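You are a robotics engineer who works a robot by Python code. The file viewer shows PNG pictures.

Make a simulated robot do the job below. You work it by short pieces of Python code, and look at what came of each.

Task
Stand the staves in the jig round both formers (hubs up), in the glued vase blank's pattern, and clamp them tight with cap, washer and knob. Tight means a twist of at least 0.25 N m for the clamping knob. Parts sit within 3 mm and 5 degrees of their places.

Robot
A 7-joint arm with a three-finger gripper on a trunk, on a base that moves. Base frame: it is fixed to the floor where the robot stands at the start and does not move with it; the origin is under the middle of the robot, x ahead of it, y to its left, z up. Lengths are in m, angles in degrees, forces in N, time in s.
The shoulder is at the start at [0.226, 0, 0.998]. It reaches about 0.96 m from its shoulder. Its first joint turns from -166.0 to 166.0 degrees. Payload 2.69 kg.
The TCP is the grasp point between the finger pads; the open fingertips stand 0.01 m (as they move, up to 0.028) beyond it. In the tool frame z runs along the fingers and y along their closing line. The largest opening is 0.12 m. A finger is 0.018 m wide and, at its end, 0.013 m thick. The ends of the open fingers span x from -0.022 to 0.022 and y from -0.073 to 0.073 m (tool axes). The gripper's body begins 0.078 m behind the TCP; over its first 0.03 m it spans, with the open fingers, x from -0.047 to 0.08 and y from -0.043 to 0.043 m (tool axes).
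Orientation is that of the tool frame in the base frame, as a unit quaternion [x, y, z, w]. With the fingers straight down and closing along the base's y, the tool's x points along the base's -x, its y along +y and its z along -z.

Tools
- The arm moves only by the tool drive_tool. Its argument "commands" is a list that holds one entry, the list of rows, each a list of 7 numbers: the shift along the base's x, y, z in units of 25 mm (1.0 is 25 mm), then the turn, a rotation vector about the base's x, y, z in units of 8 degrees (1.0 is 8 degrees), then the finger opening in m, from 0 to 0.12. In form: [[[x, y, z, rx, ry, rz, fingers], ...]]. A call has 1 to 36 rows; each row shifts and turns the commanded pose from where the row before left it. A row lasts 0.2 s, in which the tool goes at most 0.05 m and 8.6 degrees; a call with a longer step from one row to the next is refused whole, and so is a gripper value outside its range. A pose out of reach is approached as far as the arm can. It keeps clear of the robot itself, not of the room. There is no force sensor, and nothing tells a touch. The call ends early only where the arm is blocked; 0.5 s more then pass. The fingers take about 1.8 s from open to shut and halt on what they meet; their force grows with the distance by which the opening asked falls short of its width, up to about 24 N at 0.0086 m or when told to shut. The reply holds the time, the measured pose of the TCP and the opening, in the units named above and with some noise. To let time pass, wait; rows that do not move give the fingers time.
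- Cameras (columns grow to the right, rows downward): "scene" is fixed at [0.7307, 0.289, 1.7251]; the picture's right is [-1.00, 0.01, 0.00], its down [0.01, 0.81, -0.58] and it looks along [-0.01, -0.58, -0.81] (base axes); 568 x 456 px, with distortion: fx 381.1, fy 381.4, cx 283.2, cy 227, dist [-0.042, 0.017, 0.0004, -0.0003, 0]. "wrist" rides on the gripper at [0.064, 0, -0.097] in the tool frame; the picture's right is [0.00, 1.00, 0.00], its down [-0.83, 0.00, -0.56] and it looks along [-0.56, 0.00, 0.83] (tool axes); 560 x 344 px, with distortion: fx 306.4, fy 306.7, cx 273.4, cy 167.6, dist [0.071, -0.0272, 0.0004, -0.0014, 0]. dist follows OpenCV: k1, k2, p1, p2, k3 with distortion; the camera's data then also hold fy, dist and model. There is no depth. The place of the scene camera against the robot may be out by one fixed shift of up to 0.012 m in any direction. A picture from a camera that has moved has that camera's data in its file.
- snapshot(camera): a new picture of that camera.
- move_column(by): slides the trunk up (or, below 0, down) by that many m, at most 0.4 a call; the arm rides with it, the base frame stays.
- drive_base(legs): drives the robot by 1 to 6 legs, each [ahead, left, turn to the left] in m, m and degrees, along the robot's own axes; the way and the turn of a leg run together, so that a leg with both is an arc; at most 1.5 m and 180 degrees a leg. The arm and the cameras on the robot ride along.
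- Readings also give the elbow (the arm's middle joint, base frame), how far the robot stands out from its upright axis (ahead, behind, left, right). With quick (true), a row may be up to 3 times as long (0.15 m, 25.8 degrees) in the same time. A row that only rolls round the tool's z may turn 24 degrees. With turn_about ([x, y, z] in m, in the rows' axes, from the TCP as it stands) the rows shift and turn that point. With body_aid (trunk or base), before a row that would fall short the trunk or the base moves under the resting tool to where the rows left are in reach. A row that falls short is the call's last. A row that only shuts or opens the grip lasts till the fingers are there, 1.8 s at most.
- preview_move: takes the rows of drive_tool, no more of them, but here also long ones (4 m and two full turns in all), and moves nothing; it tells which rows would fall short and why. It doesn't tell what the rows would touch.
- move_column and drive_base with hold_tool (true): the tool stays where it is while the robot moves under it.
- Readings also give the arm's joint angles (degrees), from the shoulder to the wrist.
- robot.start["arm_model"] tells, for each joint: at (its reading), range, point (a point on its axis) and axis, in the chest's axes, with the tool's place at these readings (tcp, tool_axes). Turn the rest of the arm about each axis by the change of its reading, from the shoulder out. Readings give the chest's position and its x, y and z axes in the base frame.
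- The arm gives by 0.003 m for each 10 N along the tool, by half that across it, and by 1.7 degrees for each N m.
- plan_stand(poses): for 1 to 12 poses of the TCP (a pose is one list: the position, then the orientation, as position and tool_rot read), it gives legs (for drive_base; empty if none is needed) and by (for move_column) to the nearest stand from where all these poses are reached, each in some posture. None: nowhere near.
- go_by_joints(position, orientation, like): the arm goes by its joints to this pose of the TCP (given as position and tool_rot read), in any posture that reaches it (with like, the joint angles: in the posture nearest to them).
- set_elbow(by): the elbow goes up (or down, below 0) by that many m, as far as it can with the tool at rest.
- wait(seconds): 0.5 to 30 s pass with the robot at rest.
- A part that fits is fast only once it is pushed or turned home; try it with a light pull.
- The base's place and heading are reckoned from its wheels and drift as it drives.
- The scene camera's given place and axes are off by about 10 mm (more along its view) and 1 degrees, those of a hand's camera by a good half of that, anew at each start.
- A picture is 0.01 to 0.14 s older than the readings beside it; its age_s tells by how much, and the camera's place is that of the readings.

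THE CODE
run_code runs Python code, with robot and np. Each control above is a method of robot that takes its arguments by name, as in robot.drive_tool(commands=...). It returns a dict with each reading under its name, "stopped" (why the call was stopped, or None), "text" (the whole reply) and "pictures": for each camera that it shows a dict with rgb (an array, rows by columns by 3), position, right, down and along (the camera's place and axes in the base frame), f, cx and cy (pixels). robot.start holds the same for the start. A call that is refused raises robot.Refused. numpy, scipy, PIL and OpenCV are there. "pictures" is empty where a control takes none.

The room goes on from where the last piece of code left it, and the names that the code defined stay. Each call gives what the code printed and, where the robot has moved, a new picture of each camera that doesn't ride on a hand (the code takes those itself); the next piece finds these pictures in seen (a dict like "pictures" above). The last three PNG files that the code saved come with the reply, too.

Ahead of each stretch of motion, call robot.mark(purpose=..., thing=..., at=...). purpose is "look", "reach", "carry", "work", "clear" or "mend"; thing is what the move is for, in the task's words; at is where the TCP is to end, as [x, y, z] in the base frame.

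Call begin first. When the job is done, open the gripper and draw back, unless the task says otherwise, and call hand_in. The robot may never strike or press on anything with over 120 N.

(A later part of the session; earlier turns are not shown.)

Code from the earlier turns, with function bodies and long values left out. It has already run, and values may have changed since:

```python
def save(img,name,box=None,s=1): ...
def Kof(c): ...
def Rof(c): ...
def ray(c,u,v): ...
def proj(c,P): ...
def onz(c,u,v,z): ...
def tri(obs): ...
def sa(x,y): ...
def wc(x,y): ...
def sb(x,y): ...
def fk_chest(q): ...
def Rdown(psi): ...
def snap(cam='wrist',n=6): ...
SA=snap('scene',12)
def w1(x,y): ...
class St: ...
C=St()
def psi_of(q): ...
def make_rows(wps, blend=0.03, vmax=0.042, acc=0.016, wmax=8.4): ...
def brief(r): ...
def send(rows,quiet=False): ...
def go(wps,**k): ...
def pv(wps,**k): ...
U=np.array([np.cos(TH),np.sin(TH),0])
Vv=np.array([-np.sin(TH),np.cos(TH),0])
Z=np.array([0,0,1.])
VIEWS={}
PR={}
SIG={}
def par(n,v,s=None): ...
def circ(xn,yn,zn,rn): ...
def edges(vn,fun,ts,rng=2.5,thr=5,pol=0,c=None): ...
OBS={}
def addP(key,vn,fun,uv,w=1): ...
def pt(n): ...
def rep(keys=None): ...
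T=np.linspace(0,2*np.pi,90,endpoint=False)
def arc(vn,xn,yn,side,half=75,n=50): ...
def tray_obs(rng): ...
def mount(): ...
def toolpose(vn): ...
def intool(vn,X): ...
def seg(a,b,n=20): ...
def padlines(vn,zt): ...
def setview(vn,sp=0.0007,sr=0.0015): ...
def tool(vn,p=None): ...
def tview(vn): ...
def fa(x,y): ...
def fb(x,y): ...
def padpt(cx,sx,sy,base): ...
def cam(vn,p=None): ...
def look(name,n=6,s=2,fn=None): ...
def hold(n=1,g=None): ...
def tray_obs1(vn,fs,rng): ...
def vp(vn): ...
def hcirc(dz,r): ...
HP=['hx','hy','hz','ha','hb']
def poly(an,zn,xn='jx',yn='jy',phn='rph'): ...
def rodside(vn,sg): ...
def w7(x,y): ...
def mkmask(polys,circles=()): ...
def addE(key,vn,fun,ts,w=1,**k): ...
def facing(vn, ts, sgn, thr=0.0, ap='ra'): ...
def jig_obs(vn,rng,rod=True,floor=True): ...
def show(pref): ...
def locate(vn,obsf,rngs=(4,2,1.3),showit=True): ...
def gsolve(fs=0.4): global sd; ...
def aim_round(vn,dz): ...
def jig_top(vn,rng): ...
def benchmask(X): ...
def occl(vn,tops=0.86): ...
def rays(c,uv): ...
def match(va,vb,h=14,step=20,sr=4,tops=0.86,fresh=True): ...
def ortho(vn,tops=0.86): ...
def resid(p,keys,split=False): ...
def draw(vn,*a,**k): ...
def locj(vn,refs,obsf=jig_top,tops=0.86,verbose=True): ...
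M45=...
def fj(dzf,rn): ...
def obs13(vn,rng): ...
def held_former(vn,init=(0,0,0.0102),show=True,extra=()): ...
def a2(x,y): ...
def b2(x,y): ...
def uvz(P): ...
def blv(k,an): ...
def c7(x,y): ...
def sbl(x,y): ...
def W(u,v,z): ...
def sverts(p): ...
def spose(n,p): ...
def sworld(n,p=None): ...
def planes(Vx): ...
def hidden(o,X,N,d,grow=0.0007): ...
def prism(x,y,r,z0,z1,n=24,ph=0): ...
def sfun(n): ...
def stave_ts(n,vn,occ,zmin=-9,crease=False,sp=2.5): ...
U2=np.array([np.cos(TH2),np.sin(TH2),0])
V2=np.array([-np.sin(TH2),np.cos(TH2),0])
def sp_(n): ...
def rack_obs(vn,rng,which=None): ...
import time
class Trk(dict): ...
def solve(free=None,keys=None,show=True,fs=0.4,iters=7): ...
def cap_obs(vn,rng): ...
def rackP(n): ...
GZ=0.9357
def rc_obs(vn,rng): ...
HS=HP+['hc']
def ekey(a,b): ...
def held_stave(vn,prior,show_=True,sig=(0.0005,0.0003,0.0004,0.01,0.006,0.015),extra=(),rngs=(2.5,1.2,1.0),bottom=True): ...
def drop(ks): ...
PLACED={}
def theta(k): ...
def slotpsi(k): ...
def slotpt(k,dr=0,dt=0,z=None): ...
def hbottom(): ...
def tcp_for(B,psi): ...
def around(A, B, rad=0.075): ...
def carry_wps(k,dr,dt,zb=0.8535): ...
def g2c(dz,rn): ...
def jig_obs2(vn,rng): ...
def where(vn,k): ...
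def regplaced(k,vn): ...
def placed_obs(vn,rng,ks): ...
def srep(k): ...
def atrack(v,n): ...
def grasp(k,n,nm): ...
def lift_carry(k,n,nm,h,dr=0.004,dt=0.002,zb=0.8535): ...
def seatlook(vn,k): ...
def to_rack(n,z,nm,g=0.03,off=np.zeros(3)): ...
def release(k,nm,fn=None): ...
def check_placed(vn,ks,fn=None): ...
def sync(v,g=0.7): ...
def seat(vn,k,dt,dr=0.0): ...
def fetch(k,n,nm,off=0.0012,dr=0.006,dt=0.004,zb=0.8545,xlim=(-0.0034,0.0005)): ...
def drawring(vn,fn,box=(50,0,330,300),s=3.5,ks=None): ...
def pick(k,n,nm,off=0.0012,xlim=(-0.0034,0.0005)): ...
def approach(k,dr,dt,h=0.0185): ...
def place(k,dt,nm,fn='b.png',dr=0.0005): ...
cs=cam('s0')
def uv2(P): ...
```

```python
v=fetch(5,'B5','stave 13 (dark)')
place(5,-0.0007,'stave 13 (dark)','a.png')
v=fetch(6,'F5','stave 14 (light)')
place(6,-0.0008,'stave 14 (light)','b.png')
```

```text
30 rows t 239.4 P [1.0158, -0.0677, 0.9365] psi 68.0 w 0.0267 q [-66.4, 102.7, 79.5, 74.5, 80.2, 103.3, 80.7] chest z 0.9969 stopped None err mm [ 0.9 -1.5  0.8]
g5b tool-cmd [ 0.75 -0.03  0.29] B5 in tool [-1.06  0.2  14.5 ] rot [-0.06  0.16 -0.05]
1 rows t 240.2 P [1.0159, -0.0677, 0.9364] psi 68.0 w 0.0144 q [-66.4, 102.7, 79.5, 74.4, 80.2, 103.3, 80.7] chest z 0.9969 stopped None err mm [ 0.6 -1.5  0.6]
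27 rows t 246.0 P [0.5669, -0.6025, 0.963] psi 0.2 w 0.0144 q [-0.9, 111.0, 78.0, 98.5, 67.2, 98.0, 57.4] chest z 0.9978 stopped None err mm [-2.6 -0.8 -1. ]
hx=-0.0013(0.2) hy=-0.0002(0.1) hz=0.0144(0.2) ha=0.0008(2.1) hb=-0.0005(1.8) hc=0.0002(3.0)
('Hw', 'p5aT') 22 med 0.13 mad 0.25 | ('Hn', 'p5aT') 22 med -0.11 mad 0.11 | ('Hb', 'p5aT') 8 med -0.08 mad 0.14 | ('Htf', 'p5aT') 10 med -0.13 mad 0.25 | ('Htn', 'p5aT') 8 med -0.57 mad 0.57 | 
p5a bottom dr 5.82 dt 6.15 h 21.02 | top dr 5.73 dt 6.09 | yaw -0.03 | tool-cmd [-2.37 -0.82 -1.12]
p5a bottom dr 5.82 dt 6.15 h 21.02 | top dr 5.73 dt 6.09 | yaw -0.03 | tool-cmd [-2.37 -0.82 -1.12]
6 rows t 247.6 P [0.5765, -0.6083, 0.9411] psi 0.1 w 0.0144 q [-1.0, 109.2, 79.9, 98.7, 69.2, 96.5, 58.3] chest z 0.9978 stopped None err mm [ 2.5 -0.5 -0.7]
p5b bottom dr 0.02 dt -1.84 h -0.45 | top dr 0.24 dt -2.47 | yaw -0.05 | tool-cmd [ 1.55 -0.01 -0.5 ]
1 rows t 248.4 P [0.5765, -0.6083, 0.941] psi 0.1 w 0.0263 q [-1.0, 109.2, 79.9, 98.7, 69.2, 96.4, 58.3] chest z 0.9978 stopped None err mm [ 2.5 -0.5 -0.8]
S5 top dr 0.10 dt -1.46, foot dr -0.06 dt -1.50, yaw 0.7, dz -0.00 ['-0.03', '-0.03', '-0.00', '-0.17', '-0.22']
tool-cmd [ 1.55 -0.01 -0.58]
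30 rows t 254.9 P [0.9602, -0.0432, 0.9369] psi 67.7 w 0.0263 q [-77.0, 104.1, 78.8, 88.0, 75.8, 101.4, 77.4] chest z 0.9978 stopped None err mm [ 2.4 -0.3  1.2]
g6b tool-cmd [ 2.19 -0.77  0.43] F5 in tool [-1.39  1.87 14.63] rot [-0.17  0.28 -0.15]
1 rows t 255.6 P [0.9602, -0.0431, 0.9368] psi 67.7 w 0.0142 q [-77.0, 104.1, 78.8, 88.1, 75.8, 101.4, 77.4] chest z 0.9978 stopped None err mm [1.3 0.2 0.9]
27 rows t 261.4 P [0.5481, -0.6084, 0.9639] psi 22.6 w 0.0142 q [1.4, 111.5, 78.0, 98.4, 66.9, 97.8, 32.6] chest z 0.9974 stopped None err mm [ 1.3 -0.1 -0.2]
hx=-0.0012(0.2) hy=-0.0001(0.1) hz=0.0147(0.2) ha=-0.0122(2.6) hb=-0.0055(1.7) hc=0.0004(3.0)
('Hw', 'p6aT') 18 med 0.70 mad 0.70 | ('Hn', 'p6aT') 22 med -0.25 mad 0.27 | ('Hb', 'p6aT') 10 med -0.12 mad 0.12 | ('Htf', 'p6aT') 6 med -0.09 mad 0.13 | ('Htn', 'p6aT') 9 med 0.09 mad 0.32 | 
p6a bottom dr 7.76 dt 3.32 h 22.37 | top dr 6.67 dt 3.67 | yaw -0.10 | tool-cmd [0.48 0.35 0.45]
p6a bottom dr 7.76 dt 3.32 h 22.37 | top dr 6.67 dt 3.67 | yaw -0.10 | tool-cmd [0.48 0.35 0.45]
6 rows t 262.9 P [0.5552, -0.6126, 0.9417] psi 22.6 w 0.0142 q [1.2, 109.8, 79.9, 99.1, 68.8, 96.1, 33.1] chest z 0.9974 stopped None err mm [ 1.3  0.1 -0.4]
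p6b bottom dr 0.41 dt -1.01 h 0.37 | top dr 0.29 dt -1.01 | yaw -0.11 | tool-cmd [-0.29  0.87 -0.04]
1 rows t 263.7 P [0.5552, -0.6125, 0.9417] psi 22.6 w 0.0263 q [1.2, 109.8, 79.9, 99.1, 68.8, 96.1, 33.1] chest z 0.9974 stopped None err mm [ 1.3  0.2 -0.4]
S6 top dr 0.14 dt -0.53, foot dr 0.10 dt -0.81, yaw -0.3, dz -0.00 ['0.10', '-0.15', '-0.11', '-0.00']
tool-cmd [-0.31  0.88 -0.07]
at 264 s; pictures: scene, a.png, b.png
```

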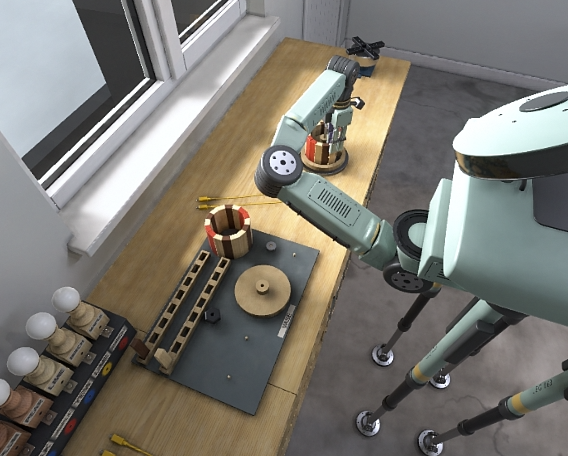

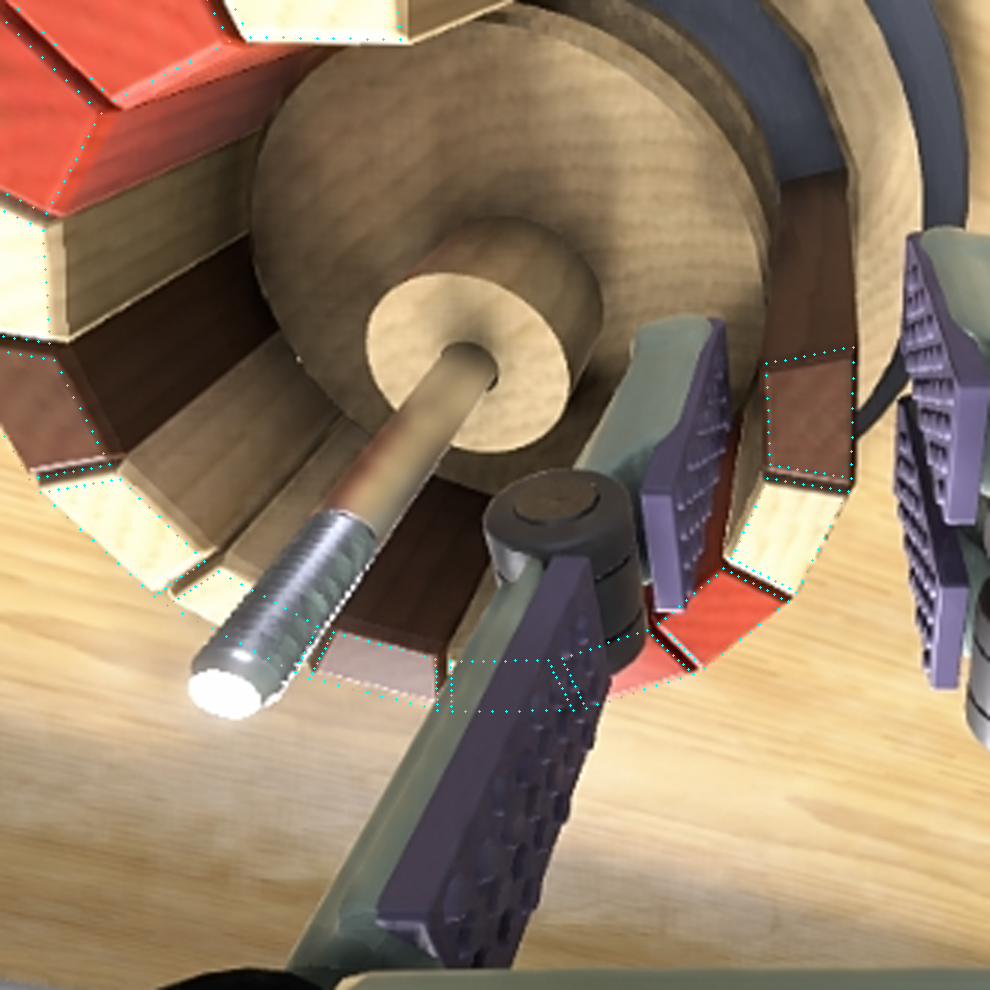

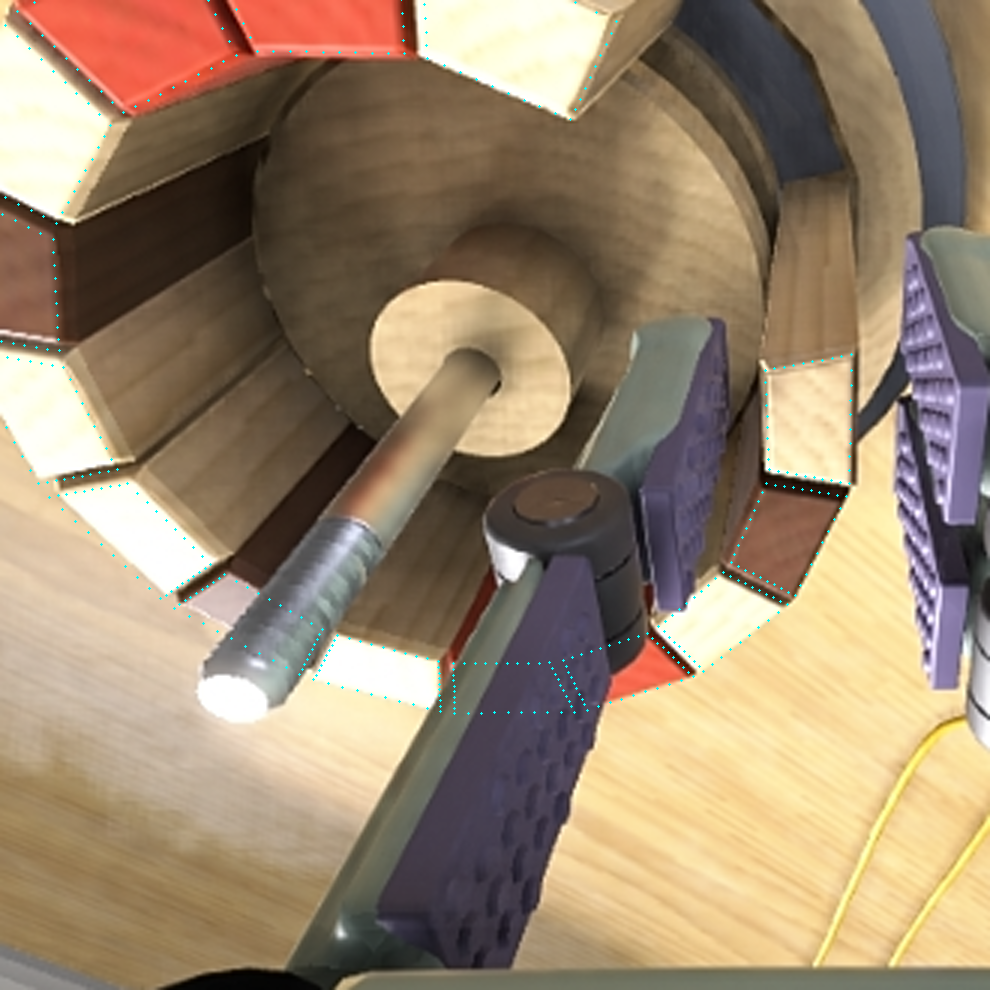

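```python
v=fetch(7,'F7','stave 15 (light)',dt=0.0035)
place(7,-0.0010,'stave 15 (light)','b.png')
```

```text
32 rows t 270.5 P [0.9891, 0.0331, 0.935] psi 68.1 w 0.0263 q [-77.5, 104.0, 81.0, 76.0, 78.3, 101.9, 90.0] chest z 0.9979 stopped None err mm [ 0.3  0.1 -0.7]
g7b tool-cmd [ 0.34  0.28 -0.62] F7 in tool [-0.84 -0.3  13.59] rot [0.02 0.23 0.18]
1 rows t 271.3 P [0.9892, 0.0331, 0.935] psi 68.1 w 0.0143 q [-77.5, 104.0, 81.1, 76.0, 78.3, 101.9, 90.0] chest z 0.9979 stopped None err mm [ 0.2 -0.1 -0.4]
30 rows t 277.7 P [0.5304, -0.6226, 0.9653] psi 45.4 w 0.0139 q [5.0, 112.4, 79.5, 96.0, 66.3, 97.2, 8.9] chest z 0.9978 stopped None err mm [ 1.  -0.3  2.2]
hx=-0.0009(0.2) hy=-0.0004(0.1) hz=0.0136(0.2) ha=0.0005(2.3) hb=-0.0031(1.6) hc=-0.0002(3.0)
('Hw', 'p7aT') 20 med 0.41 mad 0.41 | ('Hn', 'p7aT') 22 med -0.19 mad 0.19 | ('Hb', 'p7aT') 10 med -0.12 mad 0.12 | ('Htf', 'p7aT') 10 med -0.24 mad 0.43 | ('Htn', 'p7aT') 10 med -0.28 mad 0.34 | 
p7a bottom dr 6.96 dt 3.84 h 24.10 | top dr 6.65 dt 3.89 | yaw 0.25 | tool-cmd [-0.54 -0.09  2.09]
p7a bottom dr 6.96 dt 3.84 h 24.10 | top dr 6.65 dt 3.89 | yaw 0.25 | tool-cmd [-0.54 -0.09  2.09]
6 rows t 279.3 P [0.5365, -0.6233, 0.9415] psi 44.9 w 0.0139 q [4.2, 110.5, 81.1, 97.5, 68.2, 95.4, 9.7] chest z 0.9978 stopped None err mm [-0.3  0.1  0.5]
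p7b bottom dr 0.61 dt -0.73 h 0.47 | top dr 0.38 dt -1.09 | yaw -0.31 | tool-cmd [-0.16  0.15  0.22]
1 rows t 280.1 P [0.5365, -0.6232, 0.9414] psi 44.9 w 0.0265 q [4.1, 110.5, 81.1, 97.5, 68.3, 95.4, 9.7] chest z 0.9978 stopped None err mm [-0.3  0.2  0.4]
S7 top dr 0.13 dt -0.34, foot dr 0.05 dt -0.56, yaw -0.7, dz -0.00 ['0.18', '-0.21', '-0.22', '-0.02', '-0.04']
tool-cmd [-0.19  0.32  0.13]
at 280 s; pictures: scene, b.png
```

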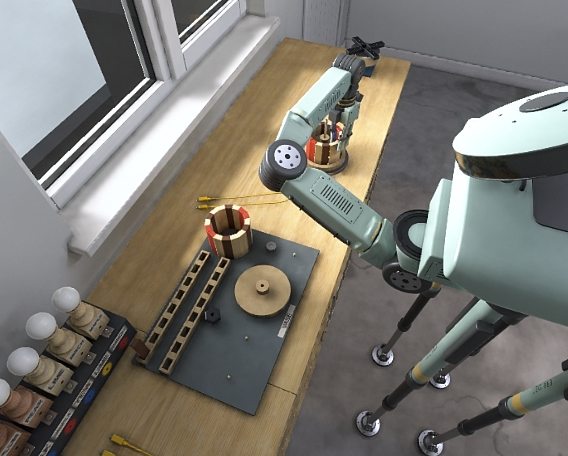

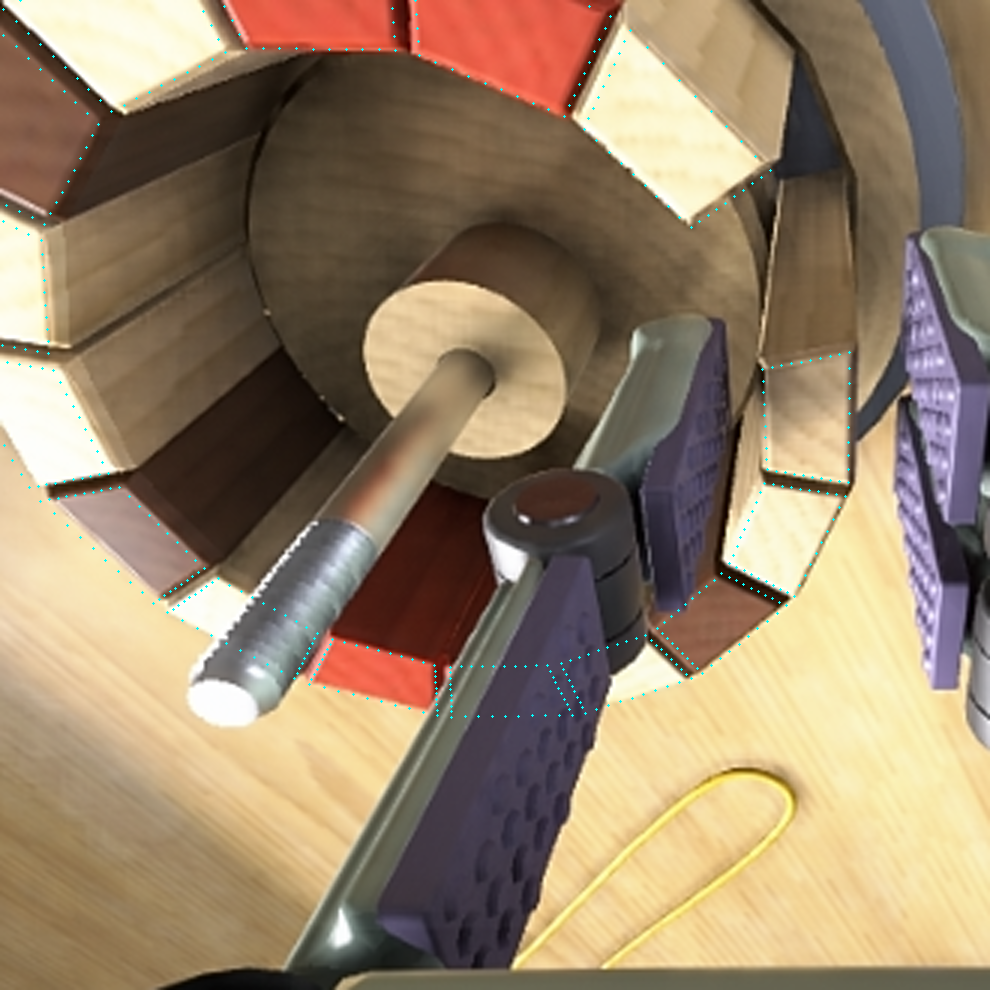

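```python
GZ0=GZ;GZ=GZ0+0.0015
to_rack('B7',GZ,'stave 16 (dark)',0.026,off=np.zeros(3))
h=grasp(8,'B7','stave 16 (dark)')
if not(abs(h[0])<0.0008 and abs(h[1])<0.0012):
    P,R=tool('g8b');d=R@np.array([h[0],h[1],0])*0.8
    print('nudge',d);go([(C.P+d,None,None,0.003)],blend=0);h=grasp(8,'B7','stave 16 (dark)')
assert abs(h[0])<0.0012 and abs(h[1])<0.002 and 0.0115<h[2]<0.0175
sync('g8b',0.5)
v=lift_carry(8,'B7','stave 16 (dark)',h,0.015,0.0,0.8545)
drawring(v,'a.png',(0,0,330,330),3,ks=list(PLACED))
```

```text
33 rows t 287.2 P [1.046, 0.0115, 0.9362] psi 67.8 w 0.0265 q [-66.1, 104.0, 83.6, 60.6, 80.8, 102.2, 94.9] chest z 0.9982 stopped None err mm [-0.4  0.7 -1. ]
g8b tool-cmd [-0.77  1.3  -1.24] B7 in tool [ 1.02 -1.66 14.46] rot [ 0.11 -0.11 -0.1 ]
nudge [ 0.0009 -0.0013 -0.    ]
1 rows t 287.7 P [1.0472, 0.0097, 0.9354] psi 67.8 w 0.0265 q [-65.8, 104.0, 83.6, 60.4, 80.8, 102.2, 94.8] chest z 0.9982 stopped None err mm [-0.1  0.1 -1.8]
g8b tool-cmd [-0.56  0.52 -1.61] B7 in tool [-0.45  0.16 14.1 ] rot [ 0.08 -0.13 -0.12]
1 rows t 288.7 P [1.0472, 0.0098, 0.9355] psi 67.8 w 0.0141 q [-65.8, 104.0, 83.6, 60.5, 80.8, 102.2, 94.8] chest z 0.9982 stopped None err mm [ 0.2 -0.  -0.9]
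31 rows t 295.3 P [0.5117, -0.6364, 0.9624] psi 67.8 w 0.0141 q [8.8, 112.2, 80.5, 94.0, 67.1, 97.3, -15.0] chest z 0.9991 stopped None err mm [ 0.6 -0.8 -1.2]
hx=-0.0007(0.1) hy=0.0000(0.1) hz=0.0138(0.2) ha=0.0010(2.2) hb=0.0021(1.5) hc=0.0005(3.0)
('Hw', 'p8aT') 22 med 0.01 mad 0.12 | ('Hn', 'p8aT') 19 med 0.28 mad 0.46 | ('Hb', 'p8aT') 10 med 0.05 mad 0.11 | ('Htf', 'p8aT') 10 med 0.19 mad 0.19 | ('Htn', 'p8aT') 10 med 0.13 mad 0.13 | 
p8a bottom dr 15.71 dt 0.58 h 21.82 | top dr 15.78 dt 0.58 | yaw 0.11 | tool-cmd [-0.4  -0.73 -0.48]
at 295 s; pictures: scene, a.png
```

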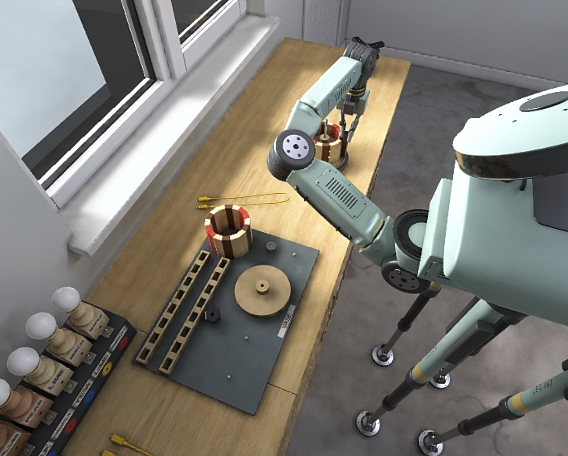

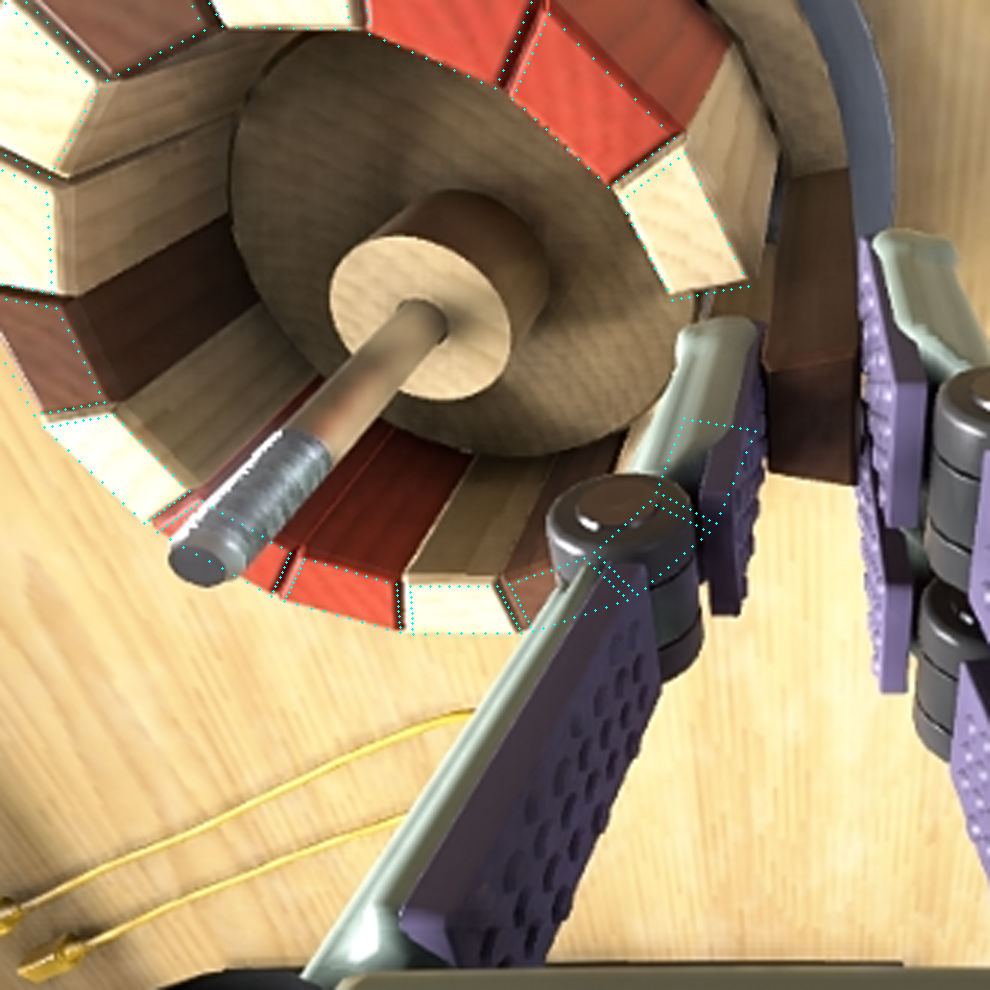

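```python
approach(8,0.0025,0.0,0.0195)
drawring('p8a','a.png',(100,0,330,250),4,ks=list(PLACED))
```

```text
p8a bottom dr 15.71 dt 0.58 h 21.82 | top dr 15.78 dt 0.58 | yaw 0.11 | tool-cmd [-0.4  -0.73 -0.48]
4 rows t 296.3 P [0.5244, -0.6394, 0.96] psi 67.8 w 0.0141 q [8.2, 111.7, 81.0, 92.9, 67.8, 97.4, -13.1] chest z 0.9991 stopped None err mm [ 1.2  1.4 -0.8]
p8a bottom dr 2.48 dt -0.62 h 19.19 | top dr 2.46 dt -0.57 | yaw 0.08 | tool-cmd [ 0.29  0.53 -0.43]
at 296 s; pictures: scene, a.png
```

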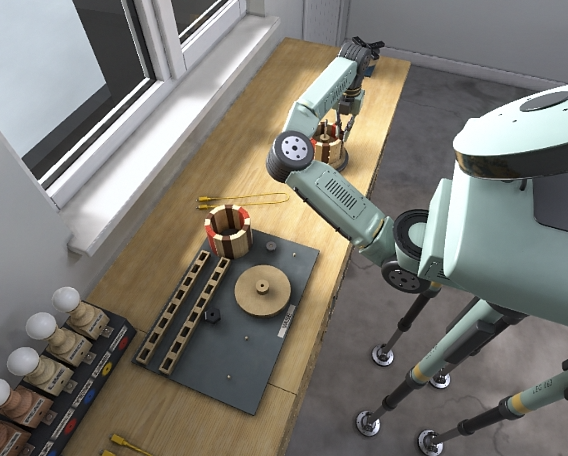

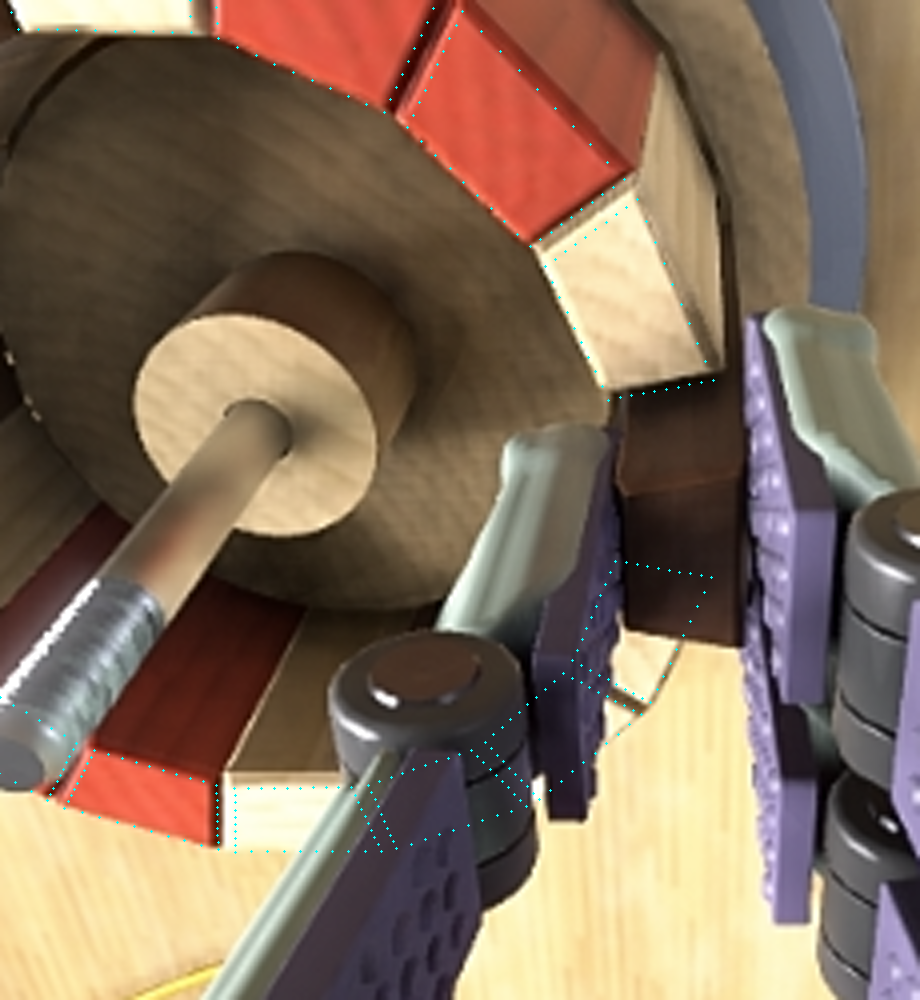

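```python
Hkeep={k:PR[k] for k in HS}
s=seat('p8a',8,-0.0002,0.0002)
PR.update(Hkeep);where('p8b',8)
drawring('p8b','a.png',(100,0,330,250),4,ks=range(16))
```

```text
p8a bottom dr 2.48 dt -0.62 h 19.19 | top dr 2.46 dt -0.57 | yaw 0.08 | tool-cmd [ 0.29  0.53 -0.43]
4 rows t 297.5 P [0.5267, -0.6416, 0.9402] psi 67.3 w 0.0141 q [8.0, 110.3, 82.3, 94.1, 69.2, 95.9, -12.9] chest z 0.9991 stopped None err mm [ 1.3 -0.1 -0.9]
p8b bottom dr -0.13 dt -0.11 h -0.53 | top dr -0.05 dt 0.19 | yaw -0.41 | tool-cmd [-0.13 -0.31 -0.48]
p8b bottom dr 0.09 dt 0.03 h -0.58 | top dr 0.17 dt 0.15 | yaw -0.41 | tool-cmd [-0.13 -0.31 -0.48]
at 298 s; pictures: scene, a.png
```

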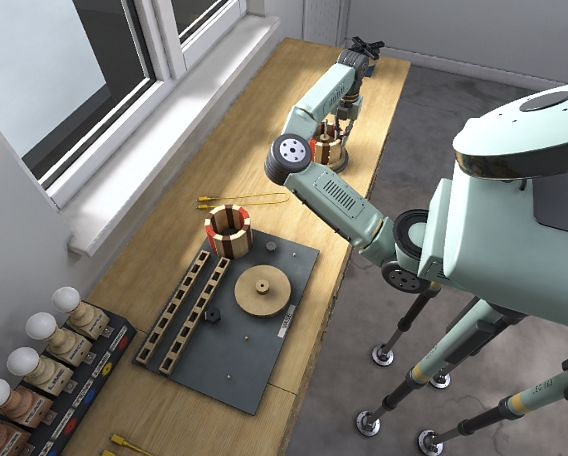

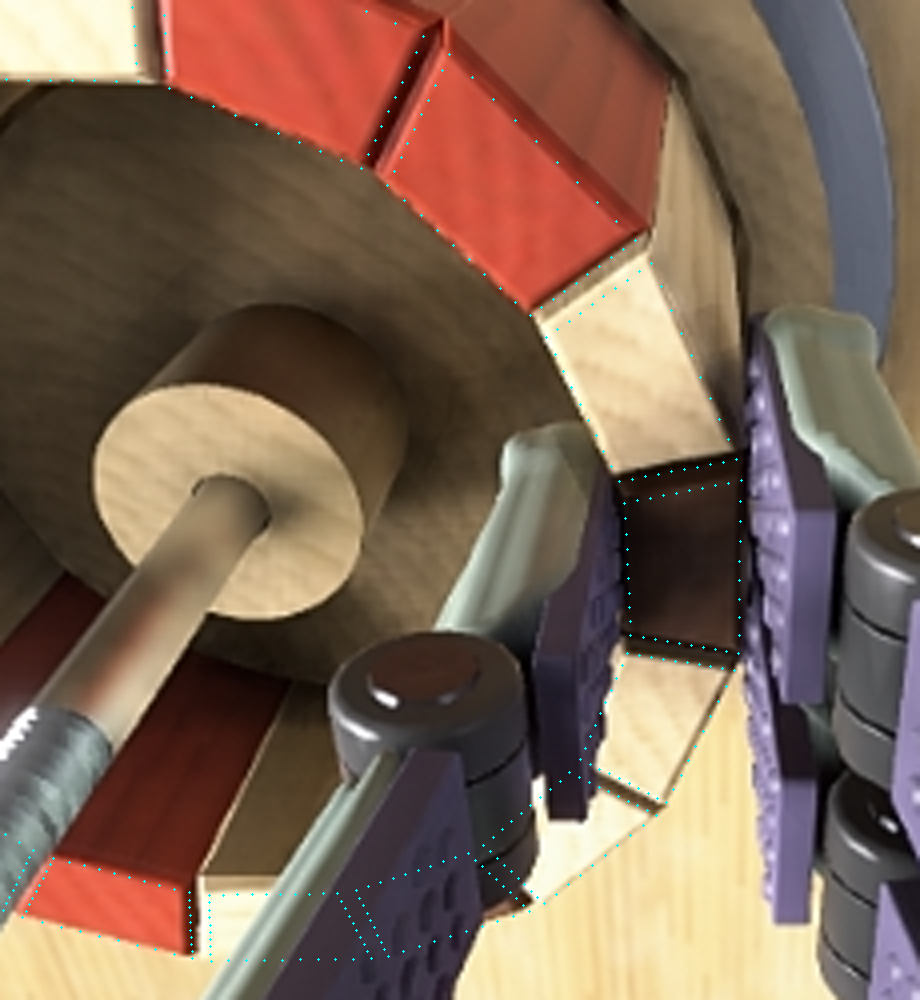

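```python
robot.mark(purpose='clear',thing='stave 16 (dark)',at=[C.P[0],C.P[1],1.03])
regplaced(8,'p8b');sync('p8b',0.5)
send(hold(1,0.026))
go([(np.r_[C.P[:2],0.975],None,0.03,0.012),(np.r_[C.P[:2]-0.012*Vv[:2],1.03],None,0.085,0.015)],blend=0.01)
c=look('r1',fn='a.png')
```

```text
1 rows t 298.1 P [0.5266, -0.6416, 0.9402] psi 67.3 w 0.0264 q [8.0, 110.3, 82.3, 94.1, 69.2, 95.9, -12.9] chest z 0.9991 stopped None err mm [ 1.2  0.  -0.6]
8 rows t 300.2 P [0.524, -0.6524, 1.0297] psi 67.3 w 0.0855 q [12.0, 116.4, 78.3, 82.7, 64.4, 103.7, -9.0] chest z 0.9991 stopped None err mm [ 3.   0.4 -0.3]
at 300 s; pictures: scene, a.png
```

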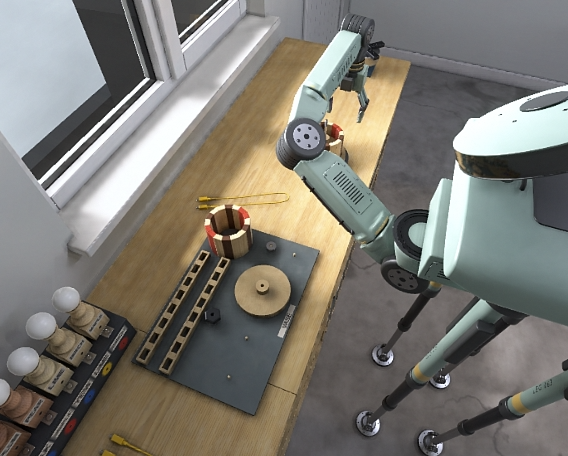

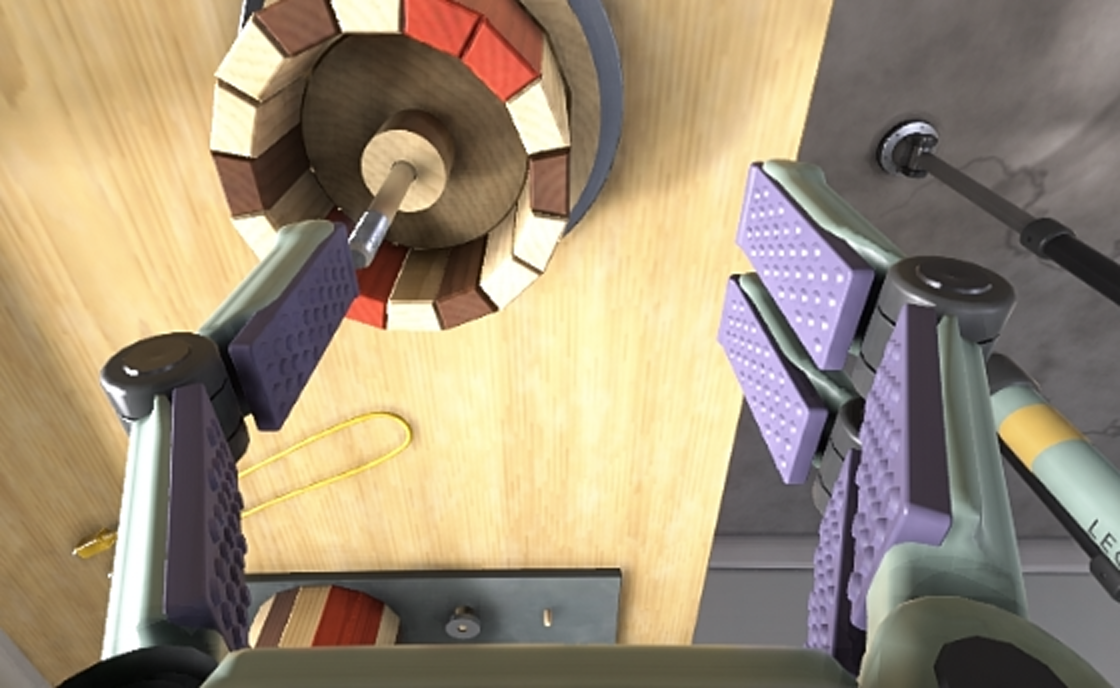

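```python
M85=mkmask([[(280,222),(350,220),(362,298),(280,432),(250,432),(240,470),(250,650),(100,650),(125,425),(100,380),(110,345),(195,330)],[(750,160),(825,160),(905,255),(1018,275),(1000,345),(1120,500),(1120,688),(0,688),(0,650),(805,650),(810,490),(785,485),(715,340)]])
c=VIEWS['r1'];c['mask']=M85
locj('r1',['p8a','p7a','p9a','w1'],jig_obs2,tops=0.93,verbose=False)
t0=time.time();gsolve();print(time.time()-t0);show(('j','r','cr','ct','zb','cp','cd','ch','wa','kn'))
drawring('r1','b.png',(95,0,320,175),5)
sync('r1',0.6)
CP=np.array([PR['cpx'],PR['cpy'],0])
robot.mark(purpose='reach',thing='cap',at=[CP[0],CP[1],0.877])
go([(CP+[0,0,1.0],20,0.08),(CP+[0,0,0.925],20,0.06,0.014)],blend=0.04)
c=look('c1',fn='a.png')
```

```text
6.050760507583618
crx=0.0074(0.2) ctx=-0.0001(0.1) cry=0.0053(0.3) cty=0.0017(0.1) crz=-0.0066(0.5) ctz=-0.0044(0.6) knx=0.8945(0.4) kny=-0.0818(0.3) knz=0.8523(0.8) cpx=0.7724(0.2) cpy=-0.1523(0.2) cpz=0.8661(0.6) wax=0.7506(0.4) way=-0.2891(0.3) waz=0.8408(0.8) chr=0.0170(0.0) cdr=0.0720(0.1) cdz=0.8460(0.6) jx=0.5748(0.0) jy=-0.6613(0.0) jz=0.8319(0.6) rodz=0.9811(0.6) ringz=0.8476(0.6) ringR=0.0760(0.0) rph=-0.3905(4.4) ra=0.0604(0.0) rz=0.8459(0.6) rodr=0.0040(0.0) zb=0.8178(0.6) rtr=0.0028(0.1) r1.x=-0.0009(0.1) r1.y=-0.0009(0.1) r1.z=-0.0001(0.1) r1.a=-0.0002(0.3) r1.b=0.0005(0.3) r1.c=0.0009(0.2)
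22 rows t 305.0 P [0.7702, -0.1515, 0.9258] psi 20.0 w 0.0598 q [-86.4, 103.6, 68.0, 128.2, 65.5, 98.0, 92.6] chest z 0.9990 stopped None err mm [-2.2  0.8  0.8]
at 305 s; pictures: scene, b.png, a.png
```

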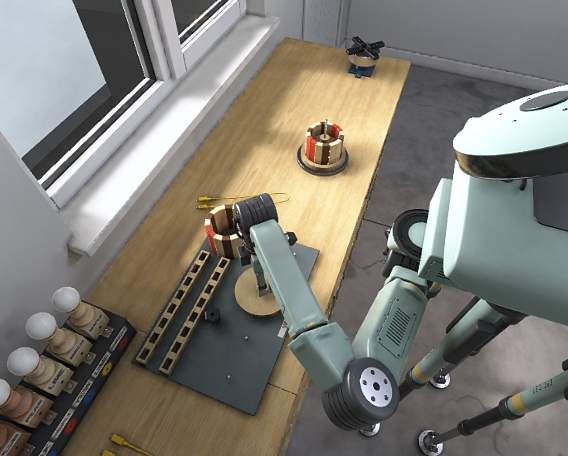

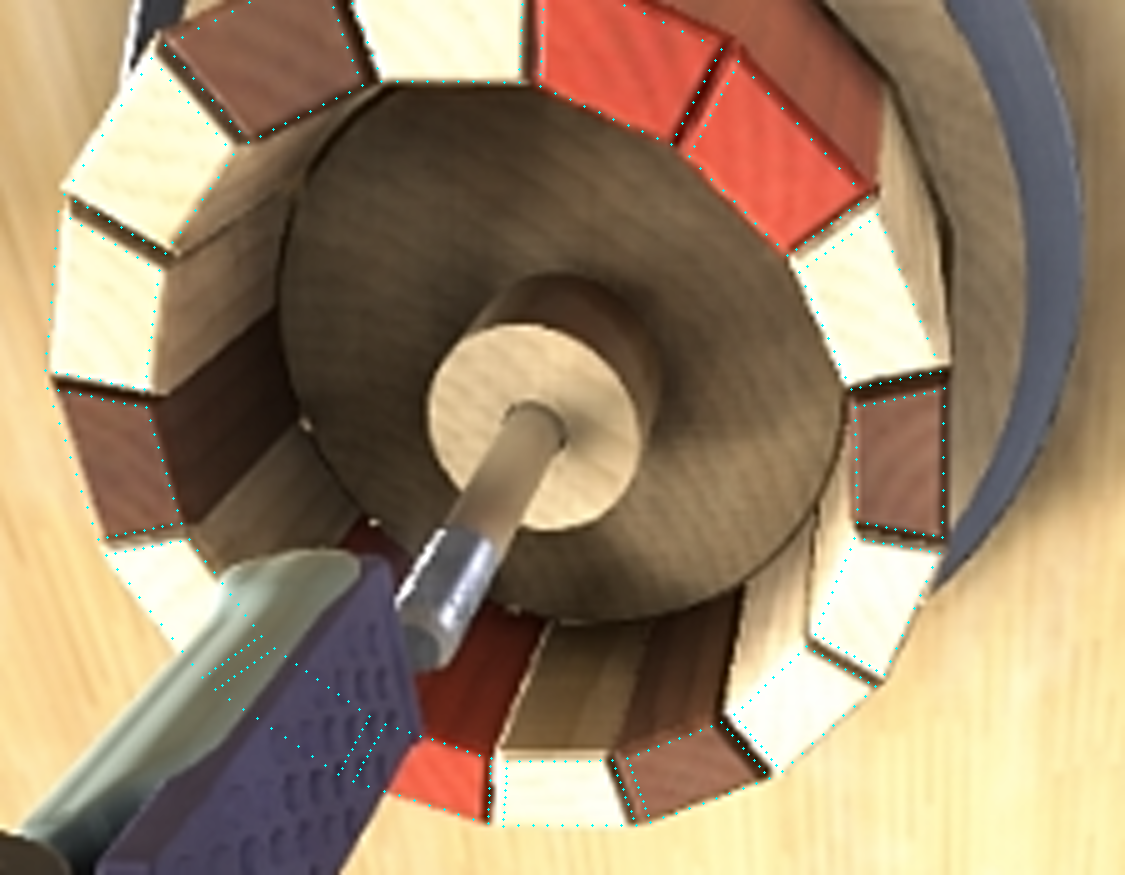

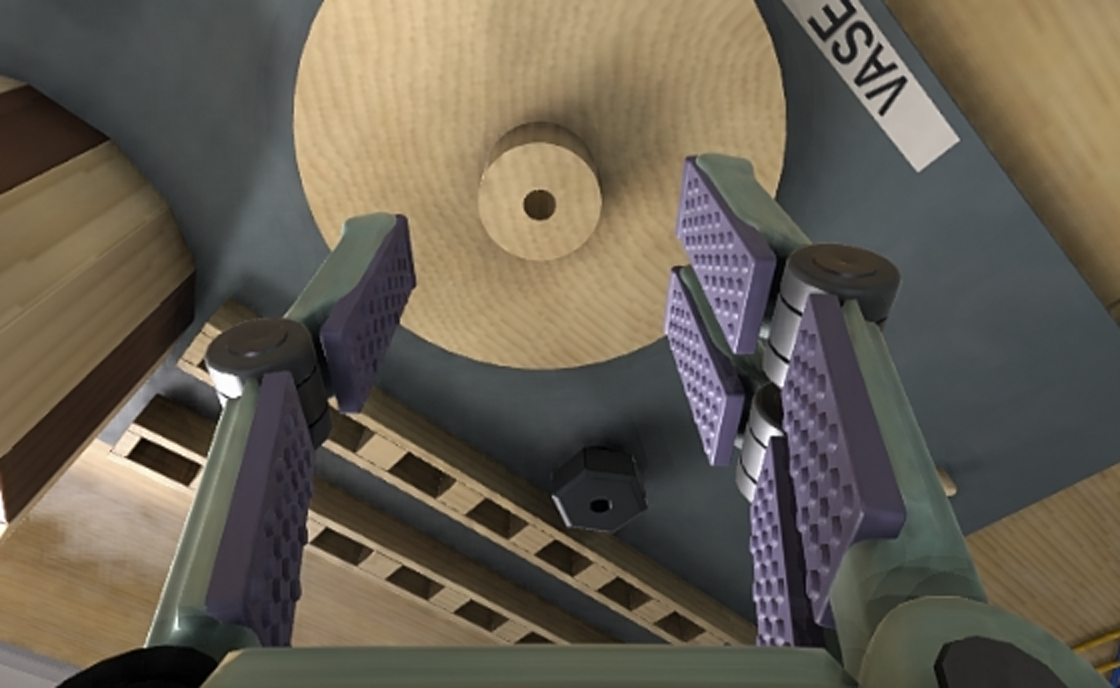

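```python
M60=mkmask([[(342,212),(408,210),(418,288),(360,415),(335,415),(315,450),(295,650),(145,650),(215,395),(203,340),(285,315)],[(682,152),(755,155),(815,243),(902,262),(900,305),(985,595),(1120,640),(1120,688),(0,688),(0,650),(750,650),(735,490),(708,465),(662,335)]])
VIEWS['c1']['mask']=M60
def cap_obs2(vn,rng):
    addE('cphole',vn,circ('cpx','cpy','cpz','fir'),T[::4],rng=min(rng,3))
    addE('cphub',vn,circ('cpx','cpy','cpz','chr'),T[::2],rng=rng,thr=4,w=0.7)
    addE('cpdisc',vn,circ('cpx','cpy','cdz','cdr'),arc(vn,'cpx','cpy','far',140,120),rng=rng,thr=10)
locate('c1',cap_obs2)
P,R=tool('c1');print(R.T@(pt('cp')(PR)-P));sync('c1',0.6)
go([(CP+[0,0,0.8768],None,0.048,0.009)],blend=0)
c=look('c2');c['mask']=M45
locate('c2',cap_obs2,showit=False);P,R=tool('c2');h=R.T@(pt('cp')(PR)-P);print('hub in tool',h);sync('c2',0.5)
assert np.abs(h[:2]).max()<0.002 and 0.009<h[2]<0.0125
robot.mark(purpose='carry',thing='cap',at=[PR['jx'],PR['jy'],0.968])
send(hold(1,0.02))
c=look('c3',fn='a.png')
```

```text
c1.x=0.0002(0.1) c1.y=-0.0004(0.1) c1.z=-0.0002(0.1) c1.a=-0.0002(1.1) c1.b=-0.0003(1.1) c1.c=-0.0000(1.5)
('cphole', 'c1') 23 med 0.17 mad 0.17 | ('cphub', 'c1') 44 med 0.02 mad 0.05 | ('cpdisc', 'c1') 72 med 0.04 mad 0.08 | 
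[-0.0016 -0.0011  0.0596]
6 rows t 306.5 P [0.7738, -0.1521, 0.8775] psi 20.0 w 0.0479 q [-86.3, 100.3, 74.6, 130.9, 71.9, 94.6, 92.1] chest z 0.9990 stopped None err mm [1.4 0.2 0.7]
hub in tool [0.001  0.0001 0.0106]
1 rows t 307.3 P [0.7738, -0.1521, 0.8775] psi 20.0 w 0.0334 q [-86.3, 100.3, 74.6, 130.9, 71.9, 94.6, 92.1] chest z 0.9990 stopped None err mm [0.9 0.  0.8]
at 307 s; pictures: scene, a.png
```

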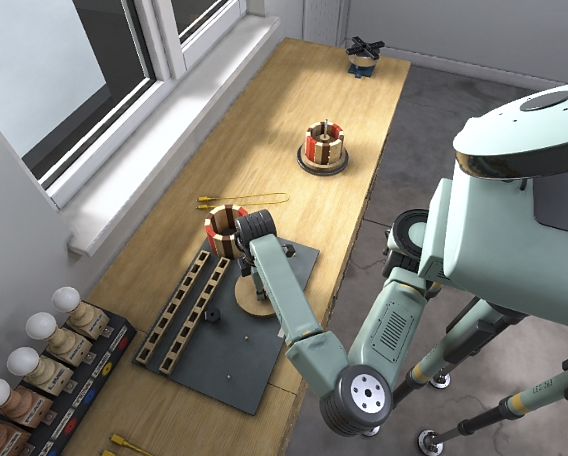

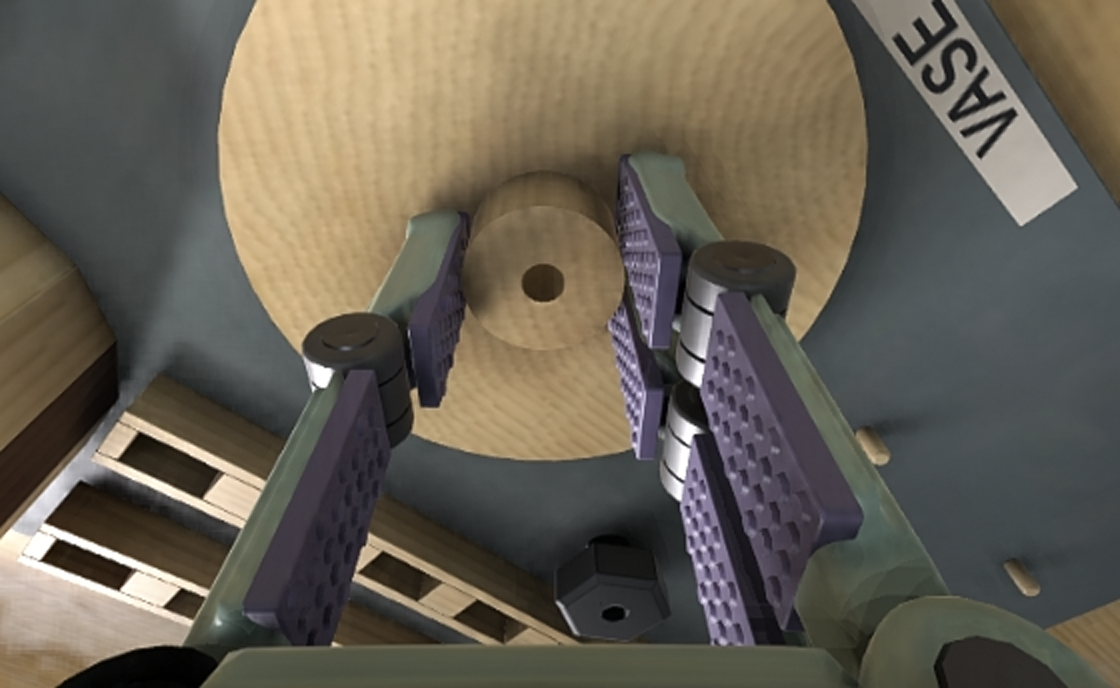

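```python
J=np.array([PR['jx'],PR['jy'],0])
go([(C.P+[0,0,0.03],None,None,0.012),(np.r_[C.P[:2],0.99],None,None,0.025),(J+0.15*Vv+0.03*U+1.062*Z,-15,None),(J+[0.0005,-0.0005,1.062],-21.3,None,0.025),(J+[0.0005,-0.0005,1.040],None,None,0.006)],blend=0.02)
c=look('c4',fn='a.png')
M_cap=mkmask([[(216,0),(870,0),(870,200),(805,345),(945,595),(1120,640),(1120,688),(0,688),(0,650),(185,650),(300,400),(290,350),(216,200)]]) & ~mkmask([[(405,455),(500,470),(590,470),(640,465),(675,520),(695,640),(345,640)]])
c['mask']=M_cap
def held_cap(vn,init,show_=True):
    v=vn+'T';VIEWS[v]['mask']=None
    for k,x in zip(HP,list(init)+[0,0]): par(k,x);SIG.pop(k,None)
    SIG['ha']=(0,0.01);SIG['hb']=(0,0.01);dz=PR['cpz']-PR['cdz']
    for rng in (3,1.5,1.0):
        addE('Hhole',v,hcirc(0,'fir'),T[::3],rng=min(rng,2.5))
        addE('Hhub',v,hcirc(0,'chr'),np.radians(np.r_[-60:61:4]),rng=rng,thr=4)
        addE('Hdisc',v,hcirc(dz,'cdr'),np.radians(np.r_[160:203:2,-115:-50:2,50:112:2]),rng=rng,thr=6)
        ks=[k for k in OBS if k[1]==v and k[0][0]=='H'];solve(HP,ks,show=show_ and rng<1.1,fs=rng/3)
    if show_: rep(ks)
    return ks
drop(held_cap('c3',(0.0005,0,0.0106)))
ks=held_cap('c4',(0.0005,0,0.0106));draw('c4T','b.png',(90,0,450,260),3);drop(ks)
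locj('c4',['w9','w8','w1','w16','p4a','p3a'],None,tops=0.93)
print('to go',aim_round('c4',0.039),'tool-cmd',tool('c4')[0]-C.P)
```

```text
28 rows t 313.3 P [0.5752, -0.6598, 1.0394] psi -21.3 w 0.0331 q [10.5, 116.2, 78.8, 76.2, 66.1, 105.8, 87.6] chest z 0.9977 stopped None err mm [-0.1  2.  -0.6]
hx=0.0011(0.0) hy=0.0002(0.0) hz=0.0107(0.1) ha=0.0007(1.0) hb=-0.0008(1.0)
('Hhole', 'c3T') 30 med -0.25 mad 0.25 | ('Hhub', 'c3T') 30 med -0.01 mad 0.11 | ('Hdisc', 'c3T') 86 med -0.00 mad 0.12 | 
hx=0.0011(0.0) hy=0.0003(0.0) hz=0.0107(0.1) ha=0.0014(1.0) hb=0.0002(1.0)
('Hhole', 'c4T') 30 med -0.25 mad 0.25 | ('Hhub', 'c4T') 31 med -0.01 mad 0.09 | ('Hdisc', 'c4T') 71 med -0.01 mad 0.12 | 
c4.x=0.0002(0.0) c4.y=-0.0015(0.1) c4.z=0.0001(0.0) c4.a=-0.0000(0.1) c4.b=0.0008(0.1) c4.c=0.0002(0.1)
('texw9', 'c4') 280 med 0.02 mad 0.16 | ('texw8', 'c4') 160 med 0.03 mad 0.19 | ('texw1', 'c4') 110 med 0.00 mad 0.48 | ('texw16', 'c4') 282 med 0.01 mad 0.11 | ('texp4a', 'c4') 136 med -0.08 mad 0.23 | ('texp3a', 'c4') 94 med -0.07 mad 0.18 | 
to go [ 0.0004 -0.0003 -0.0085] tool-cmd [ 0.0002  0.0001 -0.0006]
at 313 s; pictures: scene, a.png, b.png
```

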